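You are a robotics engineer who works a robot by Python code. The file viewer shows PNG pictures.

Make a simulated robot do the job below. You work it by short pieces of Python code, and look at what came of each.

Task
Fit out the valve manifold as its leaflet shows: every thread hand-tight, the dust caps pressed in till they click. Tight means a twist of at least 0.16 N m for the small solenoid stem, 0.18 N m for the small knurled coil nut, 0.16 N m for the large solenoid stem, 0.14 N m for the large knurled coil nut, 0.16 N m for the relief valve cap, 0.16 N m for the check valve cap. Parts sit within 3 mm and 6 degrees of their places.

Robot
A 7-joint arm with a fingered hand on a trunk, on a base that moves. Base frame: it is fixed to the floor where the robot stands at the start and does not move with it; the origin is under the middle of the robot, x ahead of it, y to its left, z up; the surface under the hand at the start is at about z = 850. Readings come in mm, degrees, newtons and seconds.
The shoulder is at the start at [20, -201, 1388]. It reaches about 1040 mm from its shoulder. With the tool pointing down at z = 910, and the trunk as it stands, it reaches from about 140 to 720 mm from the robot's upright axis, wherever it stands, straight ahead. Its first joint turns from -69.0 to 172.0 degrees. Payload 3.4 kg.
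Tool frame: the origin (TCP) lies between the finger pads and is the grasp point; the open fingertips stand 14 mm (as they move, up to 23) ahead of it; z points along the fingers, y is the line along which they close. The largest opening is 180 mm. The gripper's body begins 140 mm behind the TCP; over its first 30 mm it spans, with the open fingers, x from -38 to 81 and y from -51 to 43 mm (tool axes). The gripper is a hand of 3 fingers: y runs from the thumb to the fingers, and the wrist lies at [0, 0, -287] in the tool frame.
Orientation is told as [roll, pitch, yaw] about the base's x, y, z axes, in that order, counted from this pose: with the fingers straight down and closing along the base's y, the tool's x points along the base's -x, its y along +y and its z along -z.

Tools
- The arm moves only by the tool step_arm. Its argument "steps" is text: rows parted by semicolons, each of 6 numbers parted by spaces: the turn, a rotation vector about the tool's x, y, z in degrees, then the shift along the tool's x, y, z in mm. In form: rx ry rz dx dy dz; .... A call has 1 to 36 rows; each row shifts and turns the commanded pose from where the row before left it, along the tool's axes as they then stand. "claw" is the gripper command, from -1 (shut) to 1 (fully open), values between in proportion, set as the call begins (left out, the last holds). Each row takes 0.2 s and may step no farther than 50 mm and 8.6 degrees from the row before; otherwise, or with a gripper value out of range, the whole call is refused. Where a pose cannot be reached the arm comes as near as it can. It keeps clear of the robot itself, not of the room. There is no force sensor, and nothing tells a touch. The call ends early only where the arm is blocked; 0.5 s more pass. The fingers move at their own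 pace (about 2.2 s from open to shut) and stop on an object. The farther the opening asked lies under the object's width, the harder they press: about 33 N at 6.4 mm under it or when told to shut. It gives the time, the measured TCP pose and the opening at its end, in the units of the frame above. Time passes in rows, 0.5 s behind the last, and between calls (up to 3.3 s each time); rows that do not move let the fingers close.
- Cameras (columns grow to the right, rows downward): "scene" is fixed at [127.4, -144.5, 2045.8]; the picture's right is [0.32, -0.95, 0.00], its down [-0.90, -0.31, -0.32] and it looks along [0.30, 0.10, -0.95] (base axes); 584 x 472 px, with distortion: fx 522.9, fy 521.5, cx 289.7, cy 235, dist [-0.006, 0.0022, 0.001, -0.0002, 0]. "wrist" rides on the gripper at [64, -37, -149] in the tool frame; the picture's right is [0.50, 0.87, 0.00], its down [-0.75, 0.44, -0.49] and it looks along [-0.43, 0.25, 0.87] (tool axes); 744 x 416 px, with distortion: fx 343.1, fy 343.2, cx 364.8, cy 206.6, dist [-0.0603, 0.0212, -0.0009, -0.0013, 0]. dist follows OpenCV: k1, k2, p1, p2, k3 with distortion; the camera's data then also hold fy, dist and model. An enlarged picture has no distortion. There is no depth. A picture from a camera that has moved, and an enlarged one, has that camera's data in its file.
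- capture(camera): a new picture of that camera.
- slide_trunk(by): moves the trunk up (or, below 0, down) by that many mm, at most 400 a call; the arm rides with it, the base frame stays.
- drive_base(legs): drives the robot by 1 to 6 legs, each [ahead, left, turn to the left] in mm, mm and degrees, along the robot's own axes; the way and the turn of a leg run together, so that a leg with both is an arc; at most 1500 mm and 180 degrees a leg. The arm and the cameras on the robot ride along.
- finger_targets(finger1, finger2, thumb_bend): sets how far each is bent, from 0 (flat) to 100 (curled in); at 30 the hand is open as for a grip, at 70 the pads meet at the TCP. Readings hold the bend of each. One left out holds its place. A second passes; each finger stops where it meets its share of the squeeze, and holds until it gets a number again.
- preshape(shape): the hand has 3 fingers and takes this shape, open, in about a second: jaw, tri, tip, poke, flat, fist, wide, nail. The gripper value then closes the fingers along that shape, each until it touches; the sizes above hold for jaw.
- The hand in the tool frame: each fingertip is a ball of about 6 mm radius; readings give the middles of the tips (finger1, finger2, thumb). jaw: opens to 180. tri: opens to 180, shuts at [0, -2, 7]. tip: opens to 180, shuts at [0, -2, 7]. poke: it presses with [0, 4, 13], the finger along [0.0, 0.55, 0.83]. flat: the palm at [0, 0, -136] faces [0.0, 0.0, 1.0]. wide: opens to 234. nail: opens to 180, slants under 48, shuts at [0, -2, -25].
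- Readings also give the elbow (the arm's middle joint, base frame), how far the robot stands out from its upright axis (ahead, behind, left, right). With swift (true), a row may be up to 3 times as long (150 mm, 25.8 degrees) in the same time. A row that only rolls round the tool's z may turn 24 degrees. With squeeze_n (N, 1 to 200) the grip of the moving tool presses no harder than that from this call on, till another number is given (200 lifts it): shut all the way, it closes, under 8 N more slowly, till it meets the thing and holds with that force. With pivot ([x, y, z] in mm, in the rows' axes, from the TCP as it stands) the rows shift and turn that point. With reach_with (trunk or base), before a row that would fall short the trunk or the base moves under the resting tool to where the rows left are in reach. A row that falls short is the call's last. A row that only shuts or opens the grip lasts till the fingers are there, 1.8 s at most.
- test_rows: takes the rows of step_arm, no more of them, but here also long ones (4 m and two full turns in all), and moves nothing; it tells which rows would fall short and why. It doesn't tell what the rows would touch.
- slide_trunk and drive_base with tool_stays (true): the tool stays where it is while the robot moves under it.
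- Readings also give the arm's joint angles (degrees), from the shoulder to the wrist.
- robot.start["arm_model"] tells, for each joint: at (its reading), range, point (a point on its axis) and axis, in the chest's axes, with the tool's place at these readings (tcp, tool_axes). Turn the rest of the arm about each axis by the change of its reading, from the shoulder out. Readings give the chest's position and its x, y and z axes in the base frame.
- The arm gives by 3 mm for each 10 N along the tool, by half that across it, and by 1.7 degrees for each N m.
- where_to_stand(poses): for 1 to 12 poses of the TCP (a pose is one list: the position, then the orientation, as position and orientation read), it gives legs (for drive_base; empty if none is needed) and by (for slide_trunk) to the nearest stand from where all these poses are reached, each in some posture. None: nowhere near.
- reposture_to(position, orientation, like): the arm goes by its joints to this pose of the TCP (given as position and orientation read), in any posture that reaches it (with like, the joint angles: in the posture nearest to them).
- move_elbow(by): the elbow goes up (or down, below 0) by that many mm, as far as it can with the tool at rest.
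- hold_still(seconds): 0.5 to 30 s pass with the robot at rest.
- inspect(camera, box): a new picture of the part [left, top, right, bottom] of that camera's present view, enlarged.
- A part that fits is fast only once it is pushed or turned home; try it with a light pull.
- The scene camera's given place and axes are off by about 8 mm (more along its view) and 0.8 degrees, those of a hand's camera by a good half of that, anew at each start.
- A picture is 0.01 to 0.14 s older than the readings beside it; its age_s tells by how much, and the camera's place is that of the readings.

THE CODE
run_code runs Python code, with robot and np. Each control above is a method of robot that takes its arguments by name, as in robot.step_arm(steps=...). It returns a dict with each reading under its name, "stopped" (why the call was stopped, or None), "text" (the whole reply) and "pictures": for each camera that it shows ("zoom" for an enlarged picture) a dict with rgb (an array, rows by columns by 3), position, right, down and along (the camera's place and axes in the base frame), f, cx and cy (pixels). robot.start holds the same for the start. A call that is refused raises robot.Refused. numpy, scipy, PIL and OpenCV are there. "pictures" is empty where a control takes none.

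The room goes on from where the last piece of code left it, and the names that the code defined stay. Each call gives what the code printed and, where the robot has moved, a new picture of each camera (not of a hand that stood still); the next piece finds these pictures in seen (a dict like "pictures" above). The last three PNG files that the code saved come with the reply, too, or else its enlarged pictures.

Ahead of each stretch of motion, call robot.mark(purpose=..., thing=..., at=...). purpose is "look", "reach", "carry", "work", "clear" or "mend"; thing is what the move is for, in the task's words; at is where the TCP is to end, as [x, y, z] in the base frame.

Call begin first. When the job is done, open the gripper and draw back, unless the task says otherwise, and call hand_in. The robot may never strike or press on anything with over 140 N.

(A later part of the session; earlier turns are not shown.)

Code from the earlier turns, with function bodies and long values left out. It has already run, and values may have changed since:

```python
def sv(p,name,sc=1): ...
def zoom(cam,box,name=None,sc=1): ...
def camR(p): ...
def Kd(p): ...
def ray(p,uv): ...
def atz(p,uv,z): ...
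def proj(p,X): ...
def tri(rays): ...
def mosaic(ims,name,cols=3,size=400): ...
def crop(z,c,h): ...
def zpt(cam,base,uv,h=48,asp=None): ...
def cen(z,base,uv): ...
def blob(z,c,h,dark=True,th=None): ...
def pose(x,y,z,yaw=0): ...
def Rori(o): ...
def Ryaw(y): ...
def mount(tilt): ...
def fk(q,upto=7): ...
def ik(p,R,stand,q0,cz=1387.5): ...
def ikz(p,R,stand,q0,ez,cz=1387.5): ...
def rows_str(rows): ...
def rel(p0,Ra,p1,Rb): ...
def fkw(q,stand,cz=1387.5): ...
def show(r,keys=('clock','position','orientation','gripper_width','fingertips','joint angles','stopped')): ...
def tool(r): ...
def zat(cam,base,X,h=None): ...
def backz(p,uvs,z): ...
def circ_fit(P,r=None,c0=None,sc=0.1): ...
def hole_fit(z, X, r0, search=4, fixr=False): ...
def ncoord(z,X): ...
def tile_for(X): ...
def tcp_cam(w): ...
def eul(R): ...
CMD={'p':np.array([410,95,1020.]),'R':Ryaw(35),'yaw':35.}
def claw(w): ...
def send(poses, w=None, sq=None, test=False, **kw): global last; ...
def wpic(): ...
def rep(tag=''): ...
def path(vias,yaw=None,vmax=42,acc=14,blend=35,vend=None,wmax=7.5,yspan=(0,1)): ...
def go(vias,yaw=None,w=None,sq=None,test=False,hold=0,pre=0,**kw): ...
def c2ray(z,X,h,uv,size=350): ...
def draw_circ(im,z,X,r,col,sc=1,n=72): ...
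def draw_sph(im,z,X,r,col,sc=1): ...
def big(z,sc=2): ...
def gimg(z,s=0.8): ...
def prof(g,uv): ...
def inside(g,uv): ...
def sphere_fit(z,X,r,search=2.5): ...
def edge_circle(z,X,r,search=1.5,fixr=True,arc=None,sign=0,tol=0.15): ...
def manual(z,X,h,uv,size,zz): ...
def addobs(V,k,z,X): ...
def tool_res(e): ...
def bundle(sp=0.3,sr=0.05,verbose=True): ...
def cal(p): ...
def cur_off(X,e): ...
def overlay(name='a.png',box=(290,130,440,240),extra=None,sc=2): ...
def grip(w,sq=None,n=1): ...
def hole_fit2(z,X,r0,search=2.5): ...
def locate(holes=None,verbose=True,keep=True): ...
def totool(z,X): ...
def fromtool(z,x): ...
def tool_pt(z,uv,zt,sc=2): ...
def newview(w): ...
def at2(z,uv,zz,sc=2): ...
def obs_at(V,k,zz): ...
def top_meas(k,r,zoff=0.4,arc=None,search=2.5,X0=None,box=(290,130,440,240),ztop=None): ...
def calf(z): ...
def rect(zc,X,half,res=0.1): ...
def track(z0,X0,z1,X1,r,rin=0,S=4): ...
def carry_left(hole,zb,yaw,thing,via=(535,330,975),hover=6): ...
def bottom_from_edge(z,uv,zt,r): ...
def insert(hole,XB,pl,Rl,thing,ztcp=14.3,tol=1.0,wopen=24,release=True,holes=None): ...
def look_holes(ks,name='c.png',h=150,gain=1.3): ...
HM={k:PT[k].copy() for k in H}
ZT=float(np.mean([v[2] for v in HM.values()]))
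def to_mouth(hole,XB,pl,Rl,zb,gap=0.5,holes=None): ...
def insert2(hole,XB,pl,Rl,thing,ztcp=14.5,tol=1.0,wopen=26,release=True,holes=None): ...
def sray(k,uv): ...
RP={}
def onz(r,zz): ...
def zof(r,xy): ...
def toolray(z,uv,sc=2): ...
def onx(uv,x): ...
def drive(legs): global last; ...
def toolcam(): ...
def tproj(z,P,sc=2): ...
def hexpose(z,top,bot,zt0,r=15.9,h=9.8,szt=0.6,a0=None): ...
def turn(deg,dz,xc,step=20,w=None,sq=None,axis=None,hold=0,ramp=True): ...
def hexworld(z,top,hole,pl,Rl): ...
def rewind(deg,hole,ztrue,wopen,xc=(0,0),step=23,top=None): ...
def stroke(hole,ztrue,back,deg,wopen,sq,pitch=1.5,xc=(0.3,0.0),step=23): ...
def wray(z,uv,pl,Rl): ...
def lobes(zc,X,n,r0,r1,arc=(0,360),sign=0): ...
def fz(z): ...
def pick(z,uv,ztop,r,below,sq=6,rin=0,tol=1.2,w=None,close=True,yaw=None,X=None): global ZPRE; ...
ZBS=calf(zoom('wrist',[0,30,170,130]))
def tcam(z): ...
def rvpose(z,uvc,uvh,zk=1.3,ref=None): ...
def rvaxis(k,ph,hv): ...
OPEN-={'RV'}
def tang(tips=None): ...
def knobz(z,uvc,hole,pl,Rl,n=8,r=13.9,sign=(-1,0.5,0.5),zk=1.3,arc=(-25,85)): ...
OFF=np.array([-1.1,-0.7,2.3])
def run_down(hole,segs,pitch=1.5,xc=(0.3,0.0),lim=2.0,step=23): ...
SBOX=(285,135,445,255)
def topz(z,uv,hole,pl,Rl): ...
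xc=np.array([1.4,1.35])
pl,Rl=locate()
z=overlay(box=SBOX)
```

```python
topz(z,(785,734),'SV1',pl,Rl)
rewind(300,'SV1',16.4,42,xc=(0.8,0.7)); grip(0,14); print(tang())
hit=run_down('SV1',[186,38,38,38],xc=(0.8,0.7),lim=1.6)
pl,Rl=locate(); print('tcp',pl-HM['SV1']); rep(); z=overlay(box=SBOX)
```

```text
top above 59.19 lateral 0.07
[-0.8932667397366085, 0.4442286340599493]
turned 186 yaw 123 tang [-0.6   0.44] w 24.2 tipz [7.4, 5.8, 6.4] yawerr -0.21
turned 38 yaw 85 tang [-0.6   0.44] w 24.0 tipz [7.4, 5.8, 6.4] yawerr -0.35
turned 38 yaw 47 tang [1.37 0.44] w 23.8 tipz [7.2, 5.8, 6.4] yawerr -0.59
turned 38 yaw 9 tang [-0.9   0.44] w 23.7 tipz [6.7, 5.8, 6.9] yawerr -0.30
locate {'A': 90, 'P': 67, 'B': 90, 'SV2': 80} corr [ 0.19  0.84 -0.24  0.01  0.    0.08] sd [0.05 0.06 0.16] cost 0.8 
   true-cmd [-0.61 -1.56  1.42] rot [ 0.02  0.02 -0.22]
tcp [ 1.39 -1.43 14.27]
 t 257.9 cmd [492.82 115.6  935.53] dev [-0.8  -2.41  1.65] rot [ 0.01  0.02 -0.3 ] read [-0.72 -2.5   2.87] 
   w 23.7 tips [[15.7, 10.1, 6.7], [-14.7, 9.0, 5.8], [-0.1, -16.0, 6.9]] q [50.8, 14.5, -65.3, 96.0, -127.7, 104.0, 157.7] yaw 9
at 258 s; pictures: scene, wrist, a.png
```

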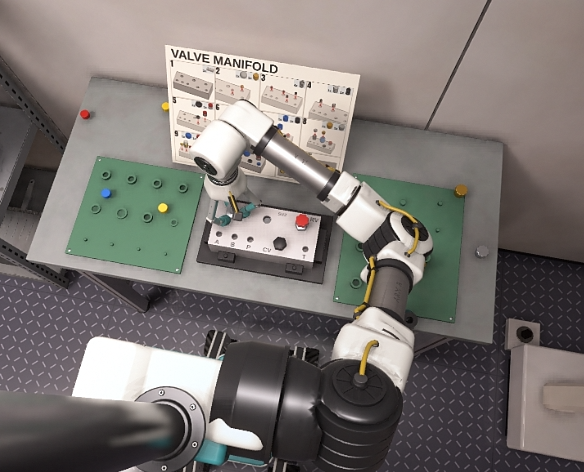

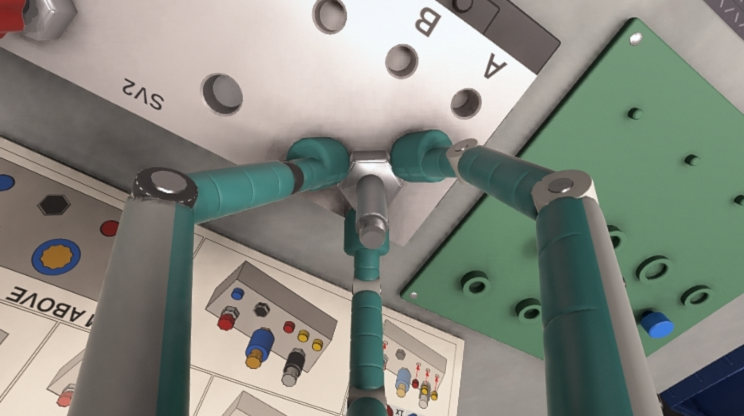

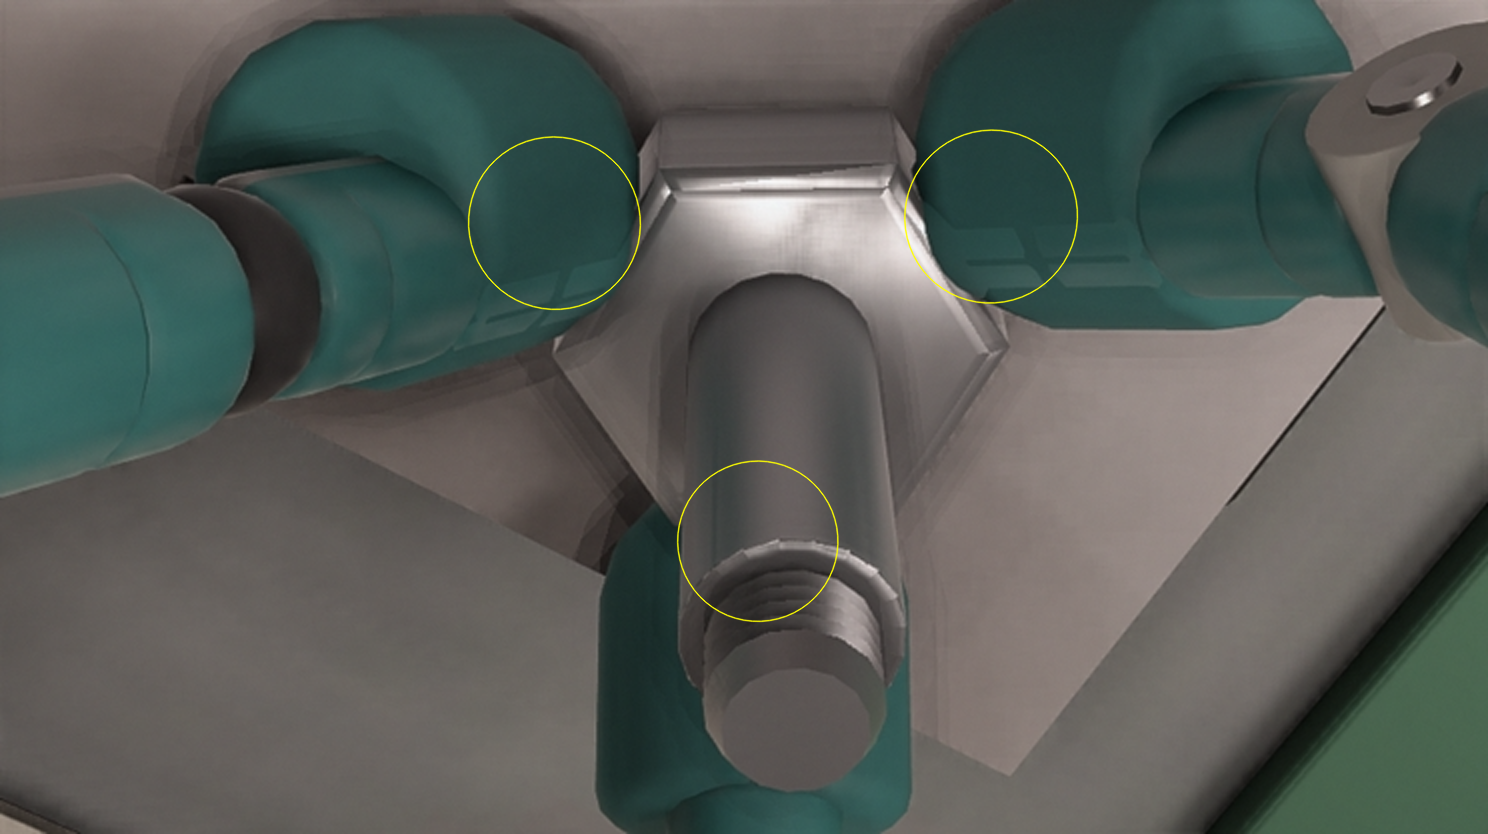

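```python
topz(z,(795,729),'SV1',pl,Rl)
rewind(300,'SV1',16.1,42,xc=(0.8,0.7)); grip(0,20); print(tang())
hit=run_down('SV1',[92]+[23]*8,xc=(0.8,0.7),lim=1.6,pitch=1.0)
pl,Rl=locate(); print('tcp',pl-HM['SV1']); rep(); z=overlay(box=SBOX)
```

```text
top above 57.83 lateral 0.03
[0.29237390631849447, 0.7040362551952812]
turned 92 yaw 217 tang [-0.6  0.7] w 23.6 tipz [7.5, 6.7, 5.4] yawerr -0.24
turned 23 yaw 194 tang [-0.6  0.7] w 23.6 tipz [7.5, 6.7, 5.4] yawerr -0.24
turned 23 yaw 171 tang [1.17 0.67] w 23.6 tipz [6.8, 6.5, 5.4] yawerr -0.18
turned 23 yaw 148 tang [3.79 4.77] w 23.3 tipz [7.5, 6.8, 5.4] yawerr -0.02
locate {'A': 54, 'P': 90, 'B': 90, 'T': 77, 'SV2': 55} corr [ 0.46  0.54 -0.2  -0.03 -0.01  0.07] sd [0.15 0.06 0.2 ] cost 0.7 
   true-cmd [-1.97  0.6   0.86] rot [0.25 0.13 0.05]
tcp [-1.18  2.32 14.21]
 t 268.0 cmd [491.61 117.18 936.03] dev [-2.43  0.06  1.06] rot [ 0.28  0.14 -0.02] read [-0.91  0.02  0.57] 
   w 23.3 tips [[17.8, 5.9, 7.5], [-11.6, 12.2, 6.8], [0.1, -16.1, 5.4]] q [66.6, 16.6, -85.1, 94.3, -112.6, 89.5, 27.1] yaw 148
at 268 s; pictures: scene, wrist, a.png
```

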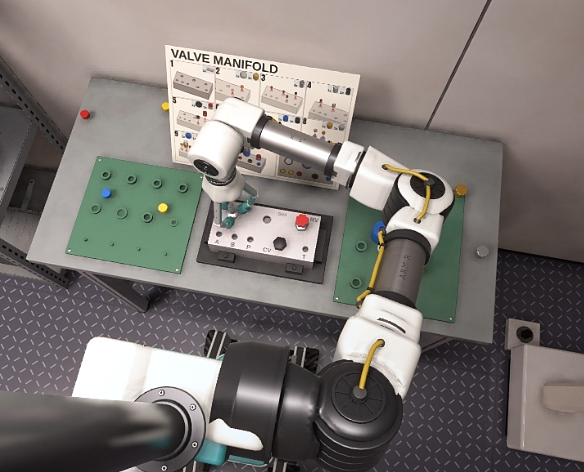

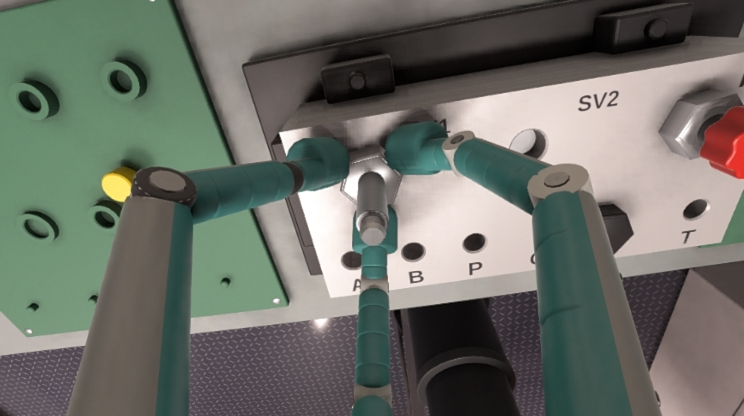

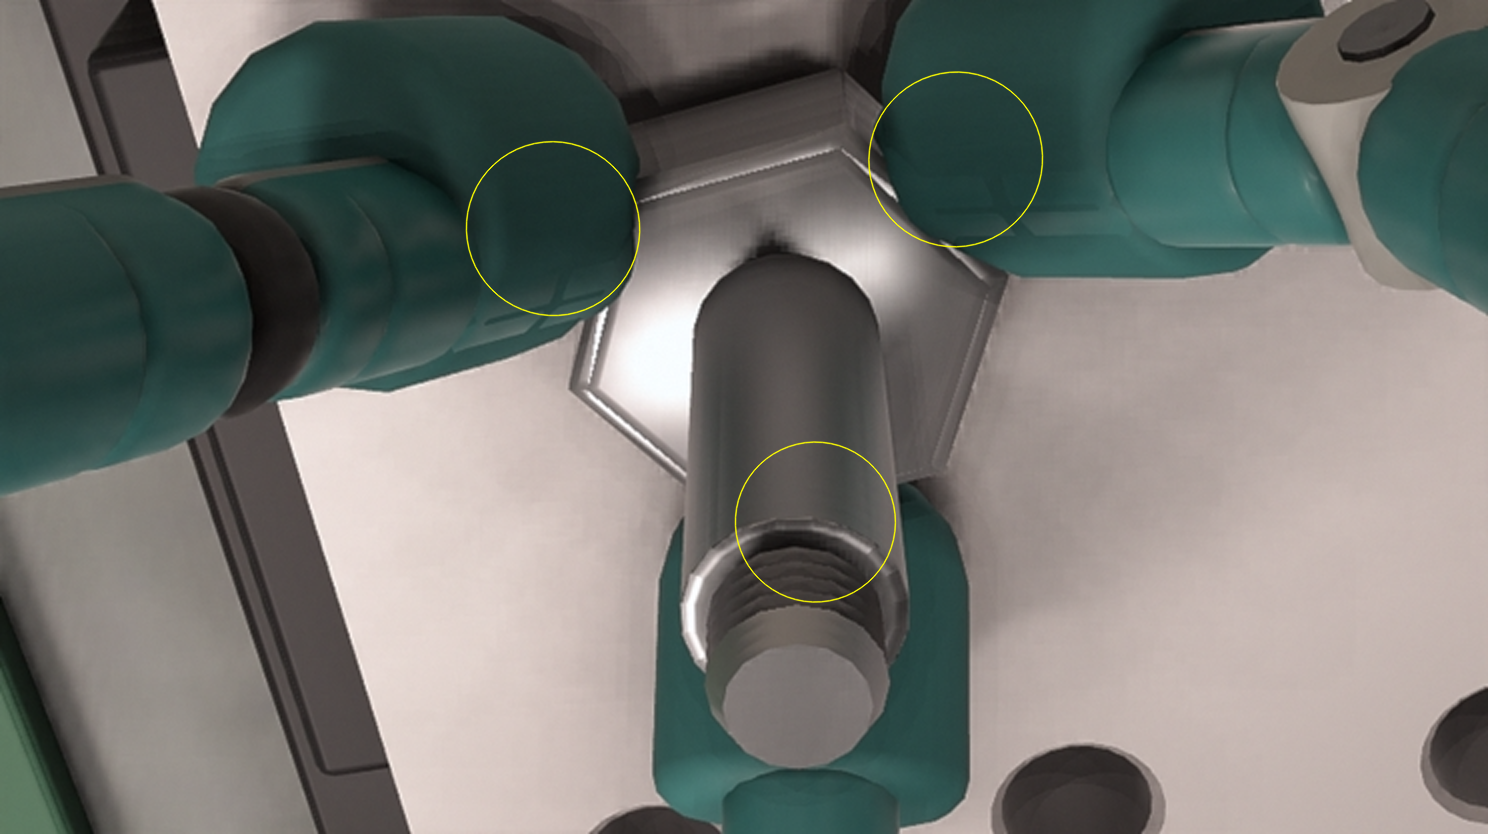

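```python
def hexang(z,uvs,hole,pl,Rl,h):
    P=np.array([onz(wray(z,uv,pl,Rl),ZT+h)-HM[hole] for uv in uvs]); a=np.degrees(np.arctan2(P[:,1],P[:,0]))%60
    print('hex angle',np.round(a,1),'r',np.round(np.hypot(P[:,0],P[:,1]),2))
hexang(z,[(1006,281),(945,472),(570,388)],'SV1',pl,Rl,10.65); topz(z,(798,705),'SV1',pl,Rl)
hit=run_down('SV1',[16],xc=(0.8,0.7),pitch=0)
pl,Rl=locate(); print('tcp',pl-HM['SV1']); rep(); z=overlay(box=SBOX); YT=eul(Rl)[2]
```

```text
hex angle [42.  44.  44.9] r [15.75 16.32 15.95]
top above 56.92 lateral 0.10
turned 16 yaw 132 tang [3.79 4.53] w 23.4 tipz [7.5, 7.1, 5.4] yawerr 0.50
locate {'P': 90, 'B': 90, 'SV2': 90} corr [-0.67  0.39 -0.14  0.01  0.02  0.03] sd [0.12 0.09 0.21] cost 0.5 
   true-cmd [-1.51  0.93  0.98] rot [-0.19  0.04  0.53]
tcp [-0.42  2.69 14.33]
 t 268.8 cmd [491.9  117.23 936.03] dev [-0.84  0.53  1.12] rot [-0.19  0.02  0.5 ] read [-0.6   0.27  1.97] 
   w 23.4 tips [[17.8, 5.9, 7.5], [-11.2, 11.7, 7.1], [0.1, -16.1, 5.4]] q [65.4, 16.3, -83.4, 94.1, -113.8, 91.1, 42.1] yaw 132
at 269 s; pictures: scene, wrist, a.png
```

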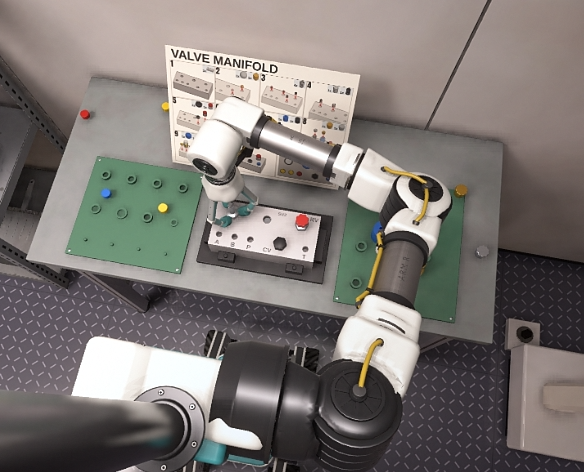

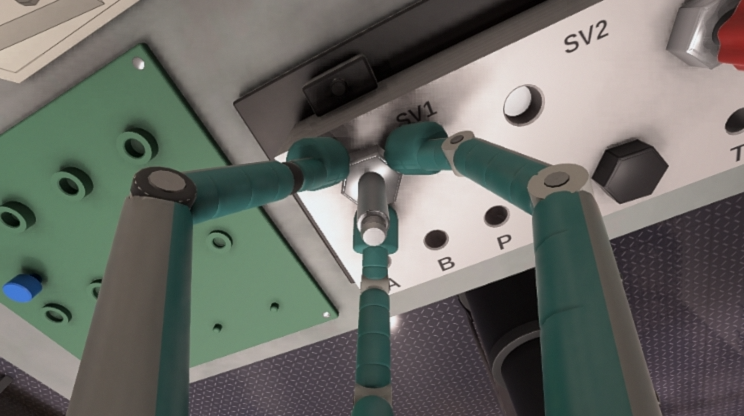

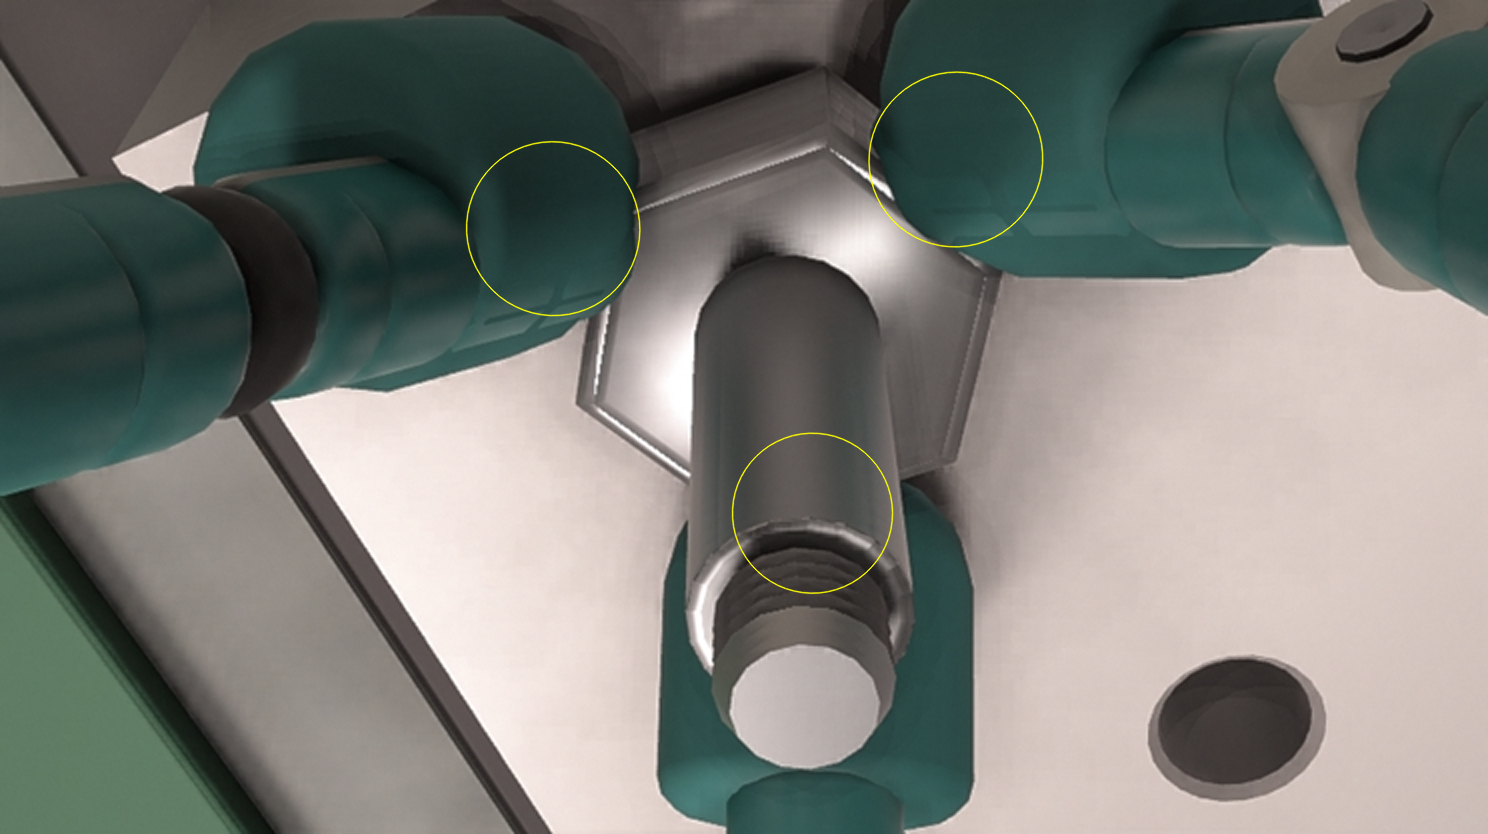

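```python
hexang(z,[(1003,268),(956,460),(576,402)],'SV1',pl,Rl,10.65)
robot.mark(purpose='clear',thing='small solenoid stem',at=[490.8,115.5,938.0])
grip(48); pl,Rl=locate(); print('spring-back',YT-eul(Rl)[2]); rep(); z=overlay(box=SBOX)
```

```text
hex angle [30.1 32.4 33.3] r [15.65 16.17 16.06]
locate {'P': 90, 'B': 90, 'SV2': 90} corr [-0.31  0.04 -0.1   0.02  0.02  0.07] sd [0.12 0.09 0.21] cost 0.4 
   true-cmd [-0.7  -0.29  1.7 ] rot [-0.13  0.1   0.06]
spring-back 0.47528261337291156
 t 270.8 cmd [491.9  117.23 936.03] dev [-0.39 -0.33  1.8 ] rot [-0.15  0.08 -0.02] read [ 0.3  -1.13  0.87] 
   w 46.2 tips [[27.1, 15.4, 7.3], [-26.0, 15.0, 7.4], [0.2, -30.4, 8.3]] q [65.4, 16.3, -83.4, 94.0, -113.8, 91.2, 42.4] yaw 132
at 271 s; pictures: scene, wrist, a.png
```

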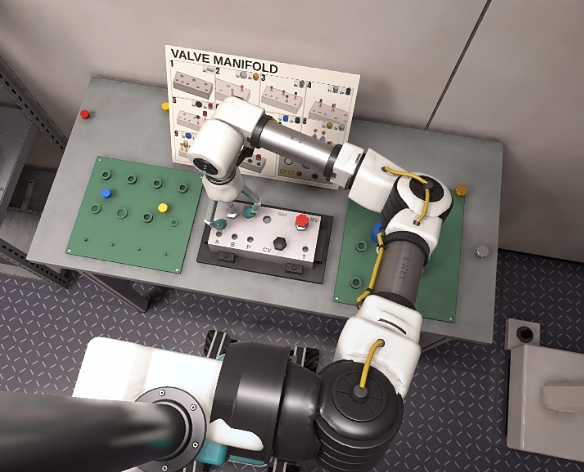

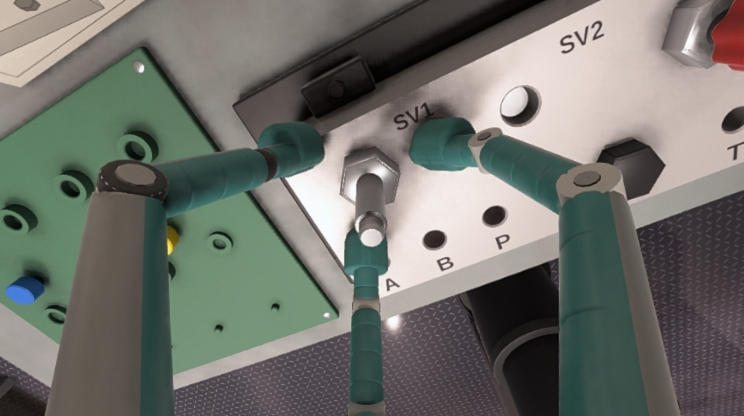

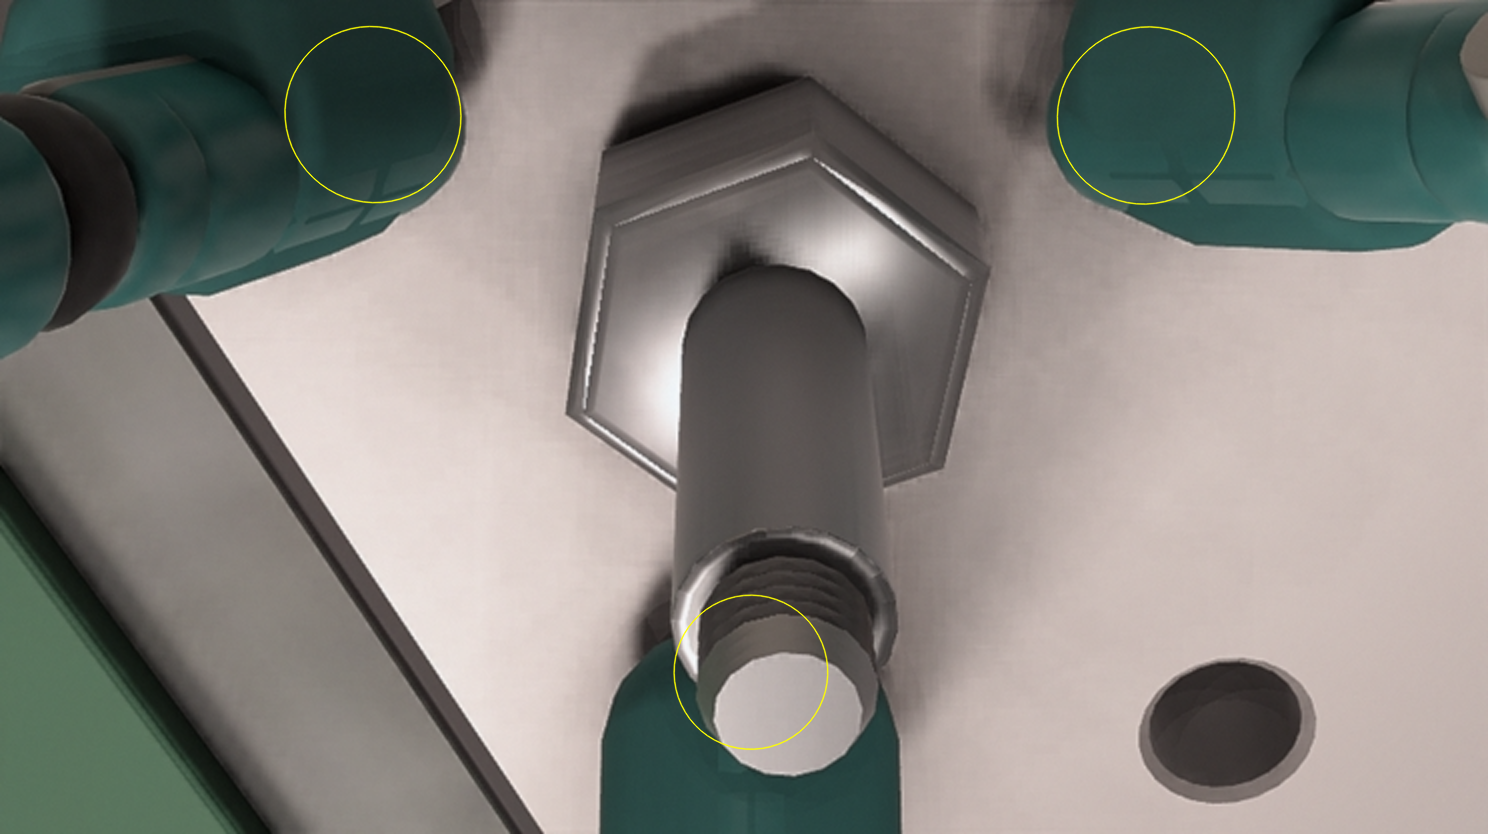

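```python
print(topz(z,(788,713),'SV1',pl,Rl)); ZST1=z; PST1=(pl,Rl)
print(RP.keys()); S=np.array([514.0,-325.2]); p=CMD['p']
robot.mark(purpose='reach',thing='large solenoid stem',at=[514.0,-325.2,882.0])
V=[(p[0],p[1],1022),(S[0]+1.1,S[1]+0.7,995),(S[0]+1.1,S[1]+0.7,905)]
print(go(V,222,test=True,blend=36,vend=7,yspan=(0.1,0.9)))
go(V,222,blend=36,vend=7,yspan=(0.1,0.9)); rep()
z=overlay(box=(285,110,445,250))
```

```text
top above 56.92 lateral 0.06
56.92422671635052
dict_keys(['sstem', 'bnut', 'bcoil', 'bstem', 'snut', 'rv', 'kcoil', 'cv'])
every row is in reach
fingertips at the last pose, as now bent (base frame): [[544.0, -318.0, 899.0], [504.0, -354.0, 900.0], [493.0, -303.0, 899.0]]
 t 274.9 cmd [ 515.1 -324.5  905. ] dev [-0.84 -0.67  0.67] rot [ 0.25  0.18 -0.16] read [-1.4  0.1 -0.5] 
   w 46.2 tips [[27.1, 15.4, 7.3], [-26.0, 15.0, 7.4], [0.2, -30.4, 8.3]] q [58.4, 77.9, -83.8, 108.2, -104.7, 68.7, -90.8] yaw 222
at 275 s; pictures: scene, wrist, a.png
```

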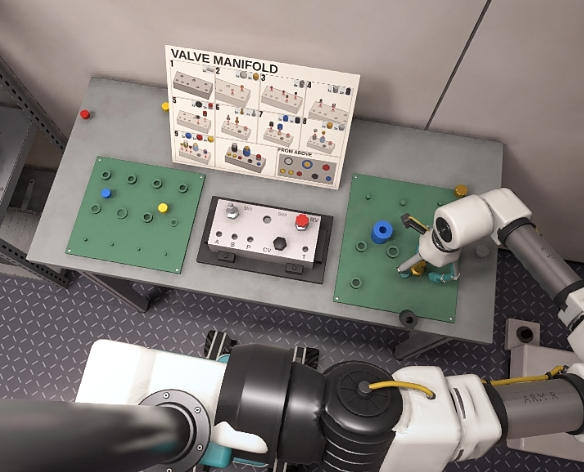

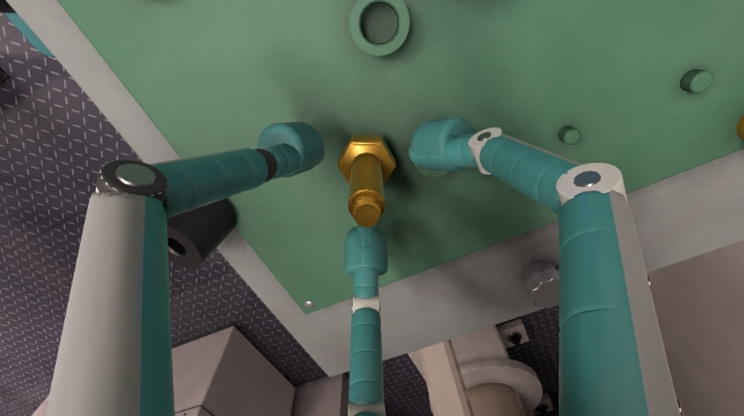

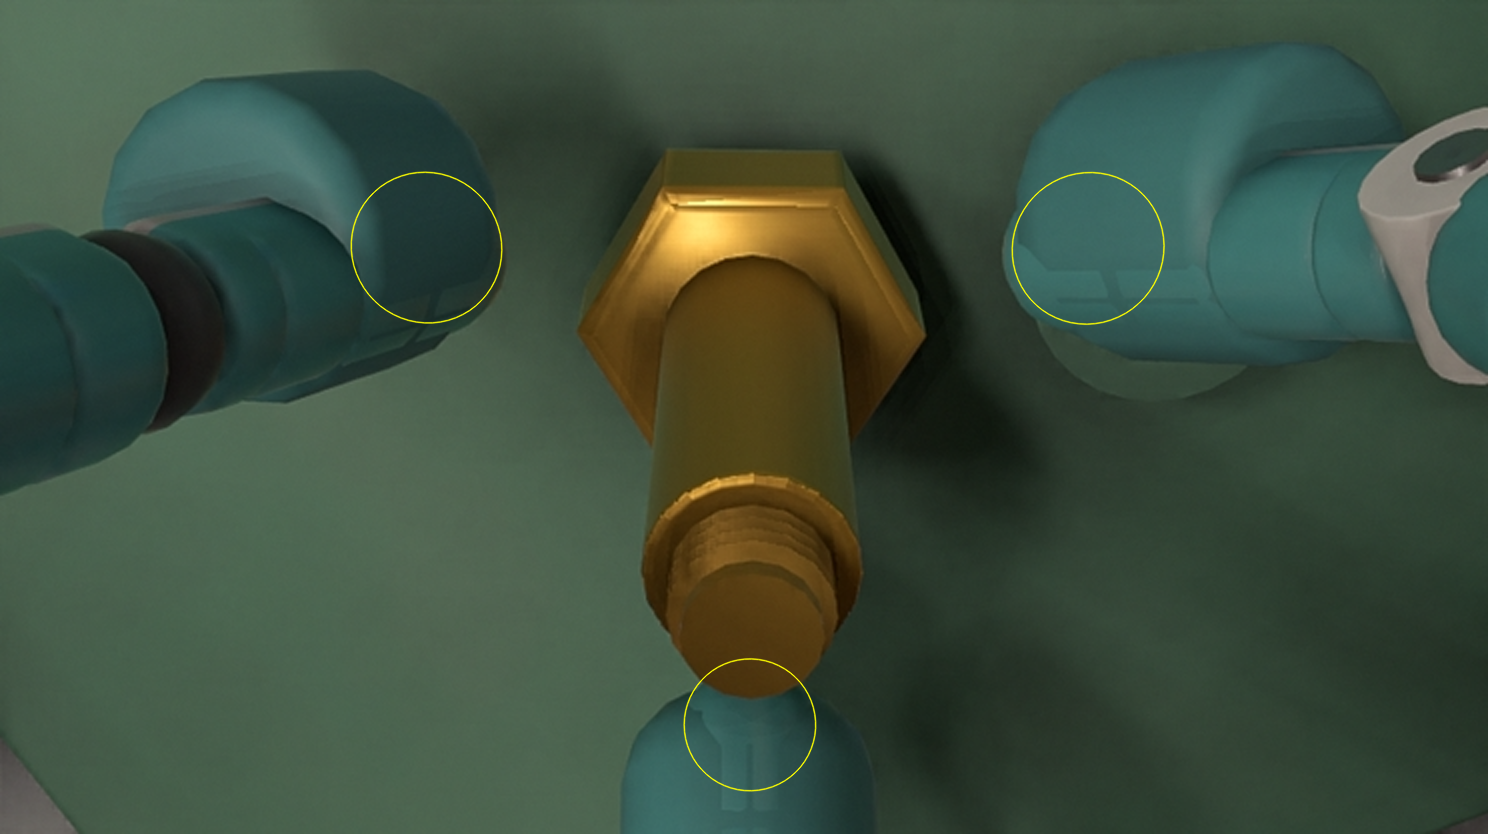

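```python
zc=calf(z); print('tcp',zc['tcp'])
top=[(662,186),(845,188),(925,335),(578,330)]
for zz in (877,879,881):
    P=np.array([at2(zc,uv,zz) for uv in top]); c=(P[2]+P[3])/2; a=np.degrees(np.arctan2((P-c)[:,1],(P-c)[:,0]))%60
    rt=ray(zc,(np.array([751,636])+0.5)/2-0.5); zt=zof(rt,c)
    rb=[ray(zc,(np.array(uv)+0.5)/2-0.5) for uv in [(667,149),(839,151)]]
    print(zz,c,'r',np.linalg.norm(P-c,axis=1),'ang',a,'top z',zt,onz(rt,zt)-c,'bottom',zof(rb[0],P[0]),zof(rb[1],P[1]))
print([at2(zc,uv,866) for uv in [(1040,322),(1150,401),(1248,366)]])
wc=cal(wpic()); print(atz(wc,(380,25),866))
sv(ZBS,'b.png'); zoom('wrist',(330,0,430,70),'c.png')
```

```text
tcp [ 514.26 -325.18  905.82]
877 [ 514.17 -325.56  877.  ] r [16.29 16.29 16.19 16.19] ang [41.72 41.03 41.16 41.16] top z 932.0487378723155 [-0.07  0.02 55.05] bottom 866.0714630629983 866.0701120021589
879 [ 514.42 -324.78  879.  ] r [16.1  16.1  16.01 16.01] ang [41.72 41.03 41.16 41.16] top z 933.424552602307 [-0.07  0.02 54.42] bottom 868.1953792878287 868.1940435463646
881 [ 514.67 -323.99  881.  ] r [15.92 15.92 15.82 15.82] ang [41.72 41.03 41.16 41.16] top z 934.8003673322984 [-0.07  0.02 53.8 ] bottom 870.3192955126592 870.3179750905704
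[array([ 540.23, -337.61,  866.  ]), array([ 548.72, -349.33,  866.  ]), array([ 558.85, -348.59,  866.  ])]
[ 541.95 -261.58  866.  ]
at 275 s; pictures: b.png, c.png
```

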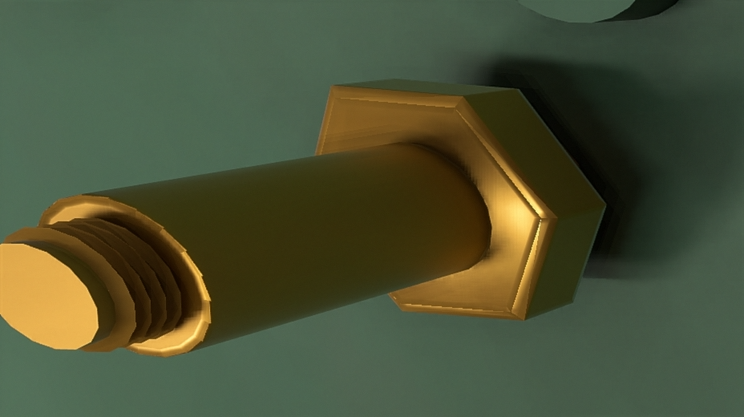

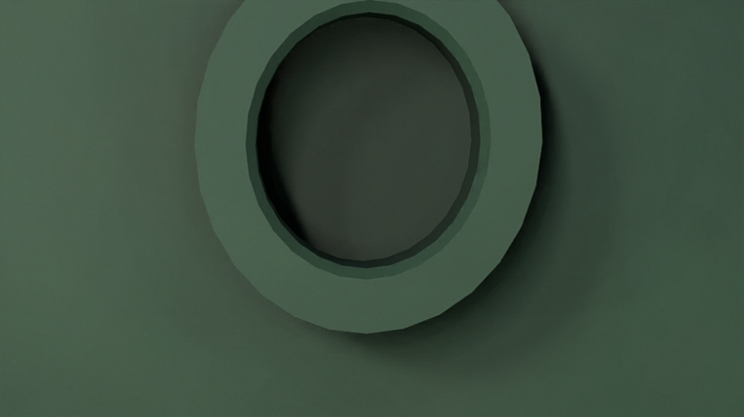

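```python
zr=cal(zoom('wrist',(330,0,430,70)))
sc_=cal(robot.capture(camera='scene')['pictures']['scene'])
zs_=cal(zat('scene',sc_,np.array([542,-261.6,866.])))
im=big(zs_)
for zz,col in ((858.6,(255,0,0)),(866,(0,0,255))):
    f=edge_circle(zr,atz(zr,(368,140),zz),np.linalg.norm(atz(zr,(368,140),zz)-atz(zr,(542,140),zz)),fixr=False,arc=(150,350)); print(zz,f)
    draw_circ(im,zs_,f[0],f[1],col,2)
sv(im,'b.png')
```

```text
858.6 (array([ 542.13, -261.13,  858.6 ]), np.float64(15.185250574449565), 1.0, 50)
866 (array([ 541.91, -260.95,  866.  ]), np.float64(14.606508713784764), 1.0, 50)
at 275 s; pictures: b.png
```

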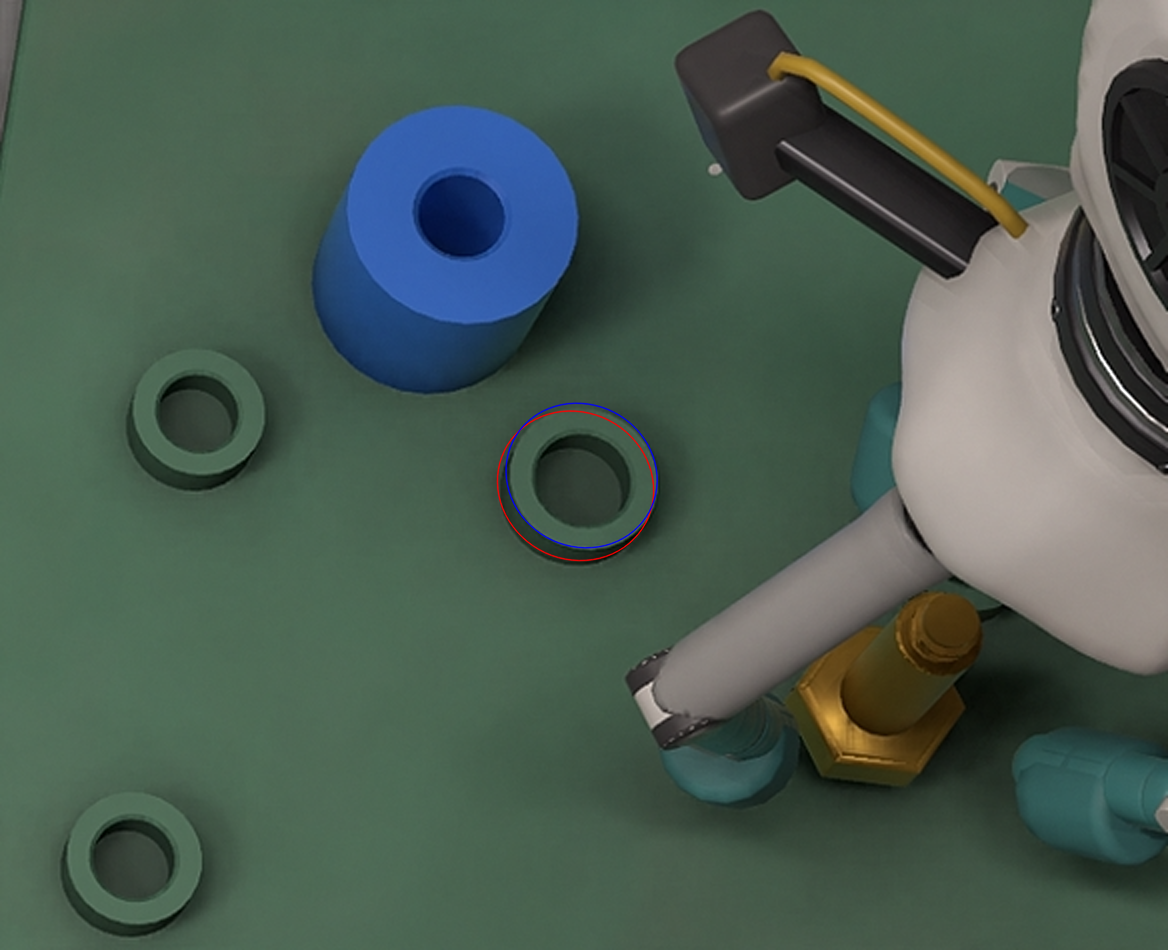

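```python
OFF0=OFF.copy(); OFF[:]=[-1.0,-0.7,1.0]
z,zt=pick(z,None,879.3,16.05,4.4,sq=10,rin=9,w=42,yaw=221.5,X=np.array([514.45,-324.7,879.3]))
OFF[:]=OFF0; print(zt)
```

```text
top [ 514.45 -324.7   879.3 ] move [  0.19   0.48 -23.49] dev [ 0.16  0.03 -0.61]
offset [-0.22  0.66 -2.85] score 0.95
 t 277.6 cmd [ 515.37 -324.01  881.2 ] dev [-2.6  -1.53  0.72] rot [-0.21 -0.09 -0.22] read [-0.67 -2.49  0.7 ] 
   w 24.1 tips [[14.4, 10.3, 6.9], [-15.2, 8.8, 6.8], [-0.8, -16.7, 6.6]] q [59.4, 76.3, -88.0, 106.3, -106.2, 65.9, -89.6] yaw 221.5
2.8454548862411
at 278 s; pictures: scene, wrist, b.png, a.png
```

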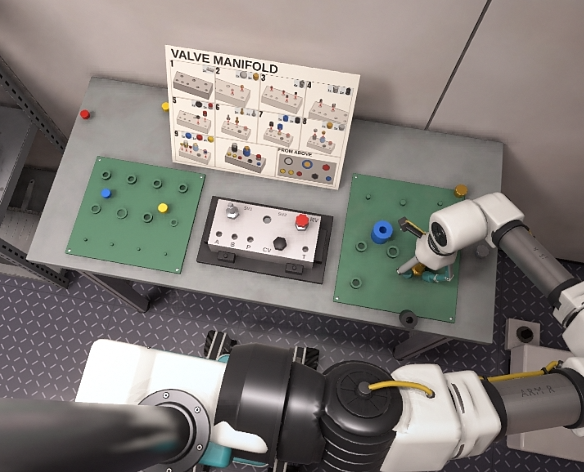

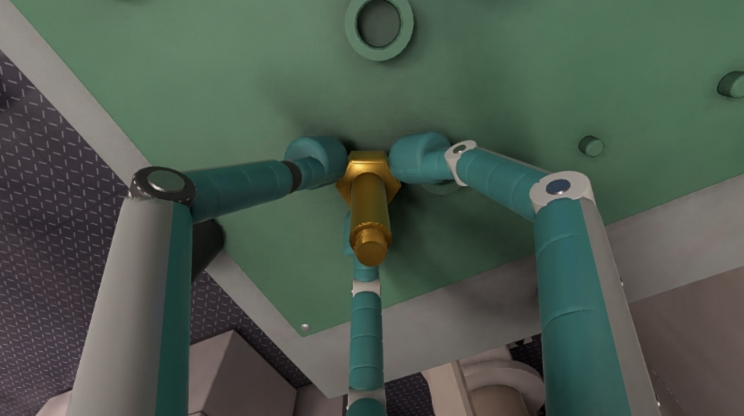

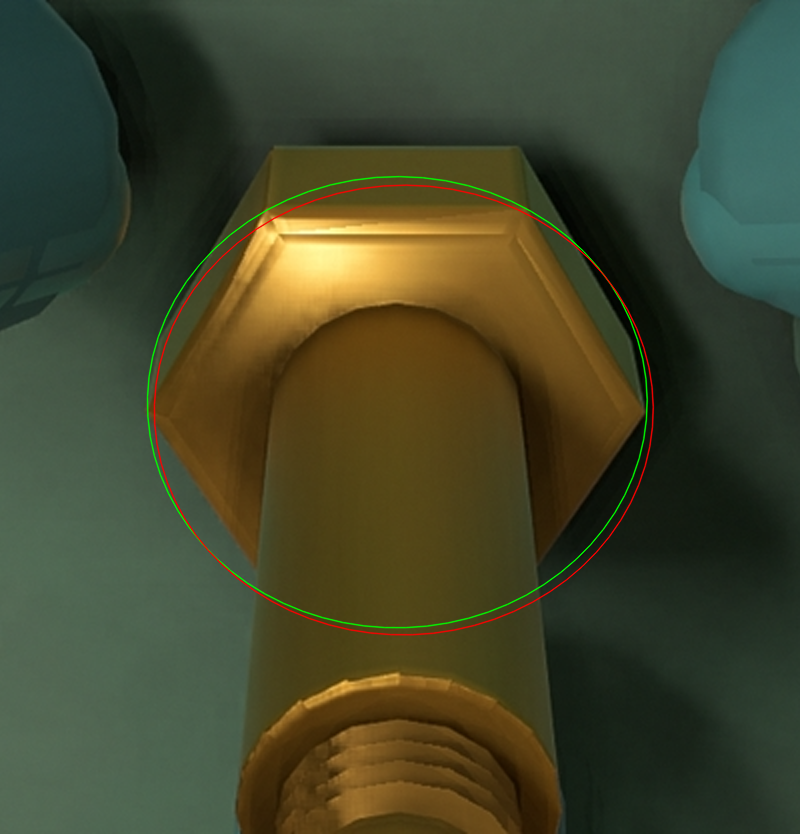

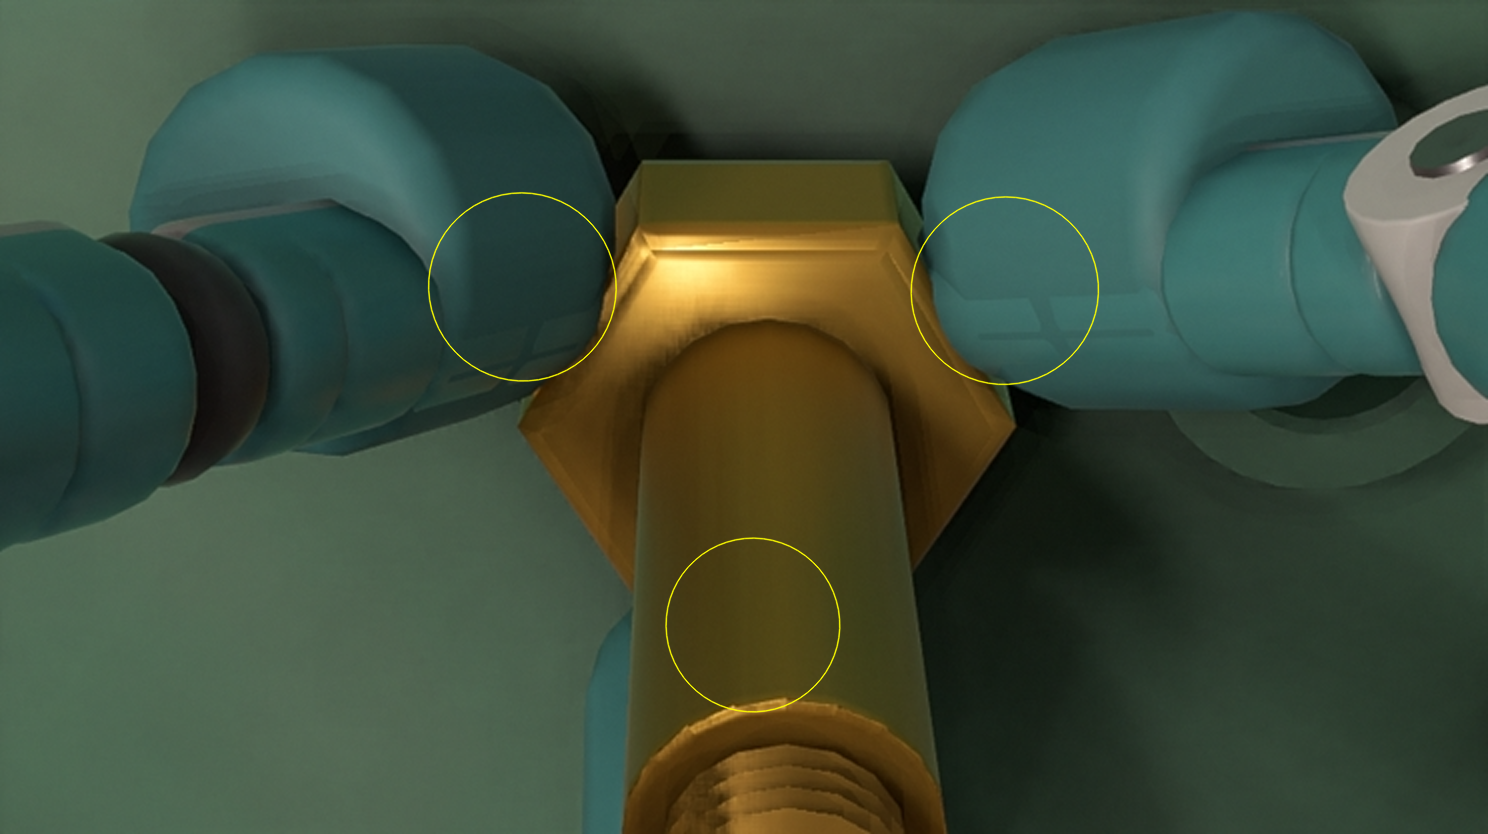

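```python
t=HM['SV2']; p=CMD['p'].copy()
robot.mark(purpose='carry',thing='large solenoid stem',at=[float(t[0]),float(t[1]),ZT+18])
off=Ryaw(328)@np.array([0.6,0.9,0]); tt=t-OFF-off
V=[(p[0],p[1],960),(p[0]-4,-170,1003),(tt[0],tt[1],1003),(tt[0],tt[1],ZT+23.5+5-2.0)]
print(go(V,328,test=True,blend=42,acc=10,vend=7,yspan=(0.05,0.92)))
go(V,328,blend=42,acc=10,vend=7,yspan=(0.05,0.92)); rep(); OPEN.discard('SV2'); pl,Rl=locate(); print(pl-t)
SBOX2=(280,138,450,272); z=overlay(box=SBOX2)
```

```text
every row is in reach
fingertips at the last pose, as now bent (base frame): [[495.0, 51.0, 944.0], [521.0, 34.0, 944.0], [494.0, 21.0, 944.0]]
 t 282.0 cmd [503.66  35.9  949.18] dev [-0.2  -2.26  1.32] rot [ 0.05 -0.   -0.22] read [-0.16 -1.2   1.62] 
   w 24.0 tips [[14.4, 10.3, 6.9], [-14.0, 9.9, 7.7], [-0.8, -16.7, 6.6]] q [72.7, 28.7, -90.6, 102.9, -107.1, 84.7, -154.4] yaw 328
locate {'A': 90, 'P': 90, 'B': 90, 'T': 82} corr [-0.54  1.39 -0.01  0.07  0.01  0.06] sd [0.06 0.09 0.13] cost 1.4 
   true-cmd [-0.74 -0.87  1.31] rot [ 0.12  0.01 -0.16]
[ 0.39 -1.25 27.81]
at 282 s; pictures: scene, wrist, a.png
```

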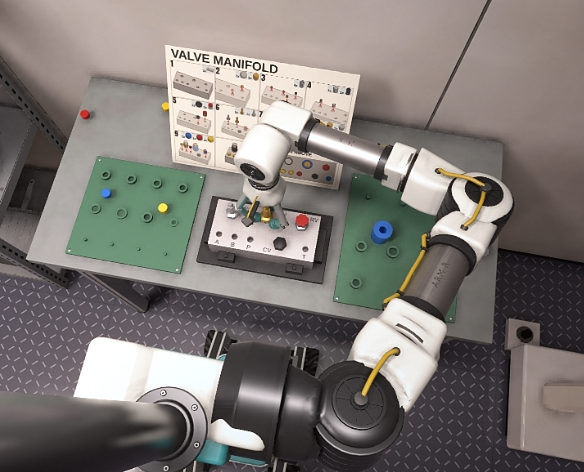

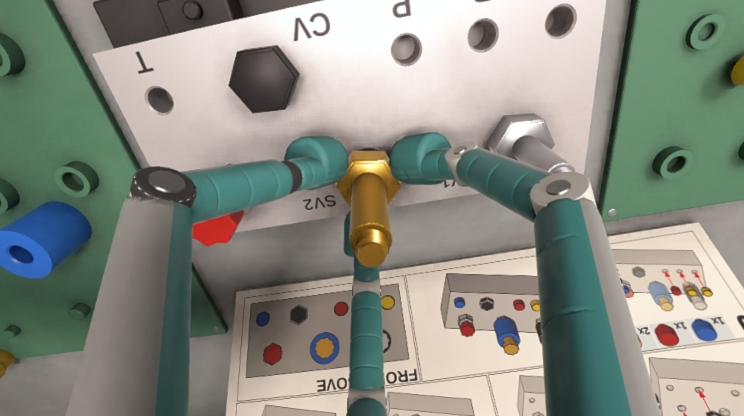

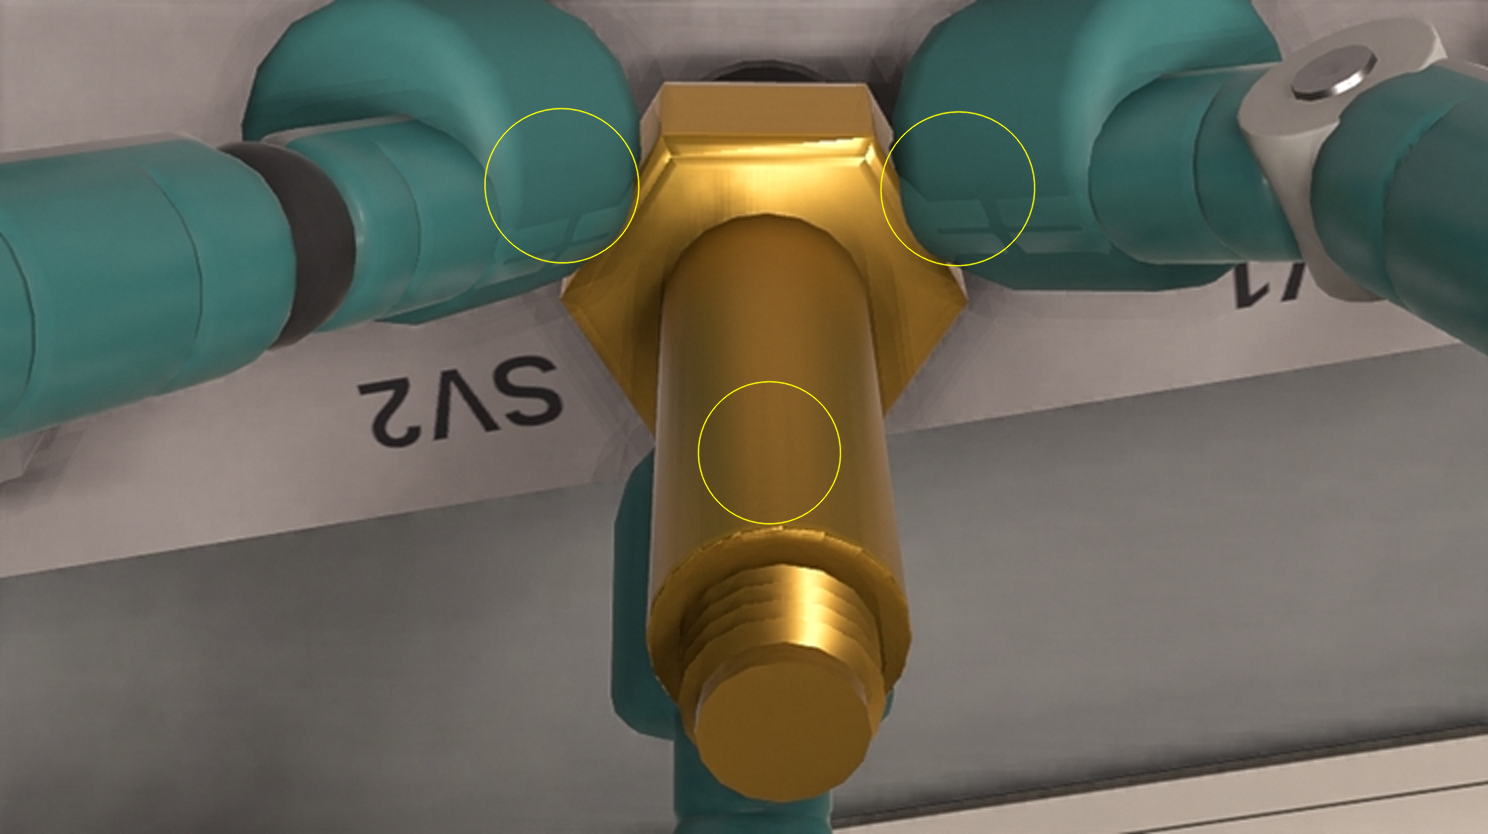

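```python
c,ax,an=hexpose(z,{0:(661,136),1:(874,137),2:(969,300),5:(560,299)},{0:(663,82),1:(867,84)},2.8,r=16.0,h=10)
Ht=np.mean([tool_pt(z,uv,c[2]) for uv in [(969,300),(560,299)]],0)
for L in (53.5,54.5,55.5):
    Tp=tool_pt(z,(784,728),c[2]-L); print(L,Tp,Ht,(c-Tp)/L*57.3)
```

```text
hex centre [0.33 1.02 2.58] tilt [1.98 2.36] angle -59.6 r 16.03 cost 0.6
53.5 [ -0.21   1.96 -50.92] [0.28 1.03 2.58] [ 0.58 -1.01 57.3 ]
54.5 [  0.44   1.55 -51.92] [0.28 1.03 2.58] [-0.12 -0.56 57.3 ]
55.5 [  1.09   1.14 -52.92] [0.28 1.03 2.58] [-0.79 -0.13 57.3 ]
at 282 s; pictures: none, as the robot has not moved
```

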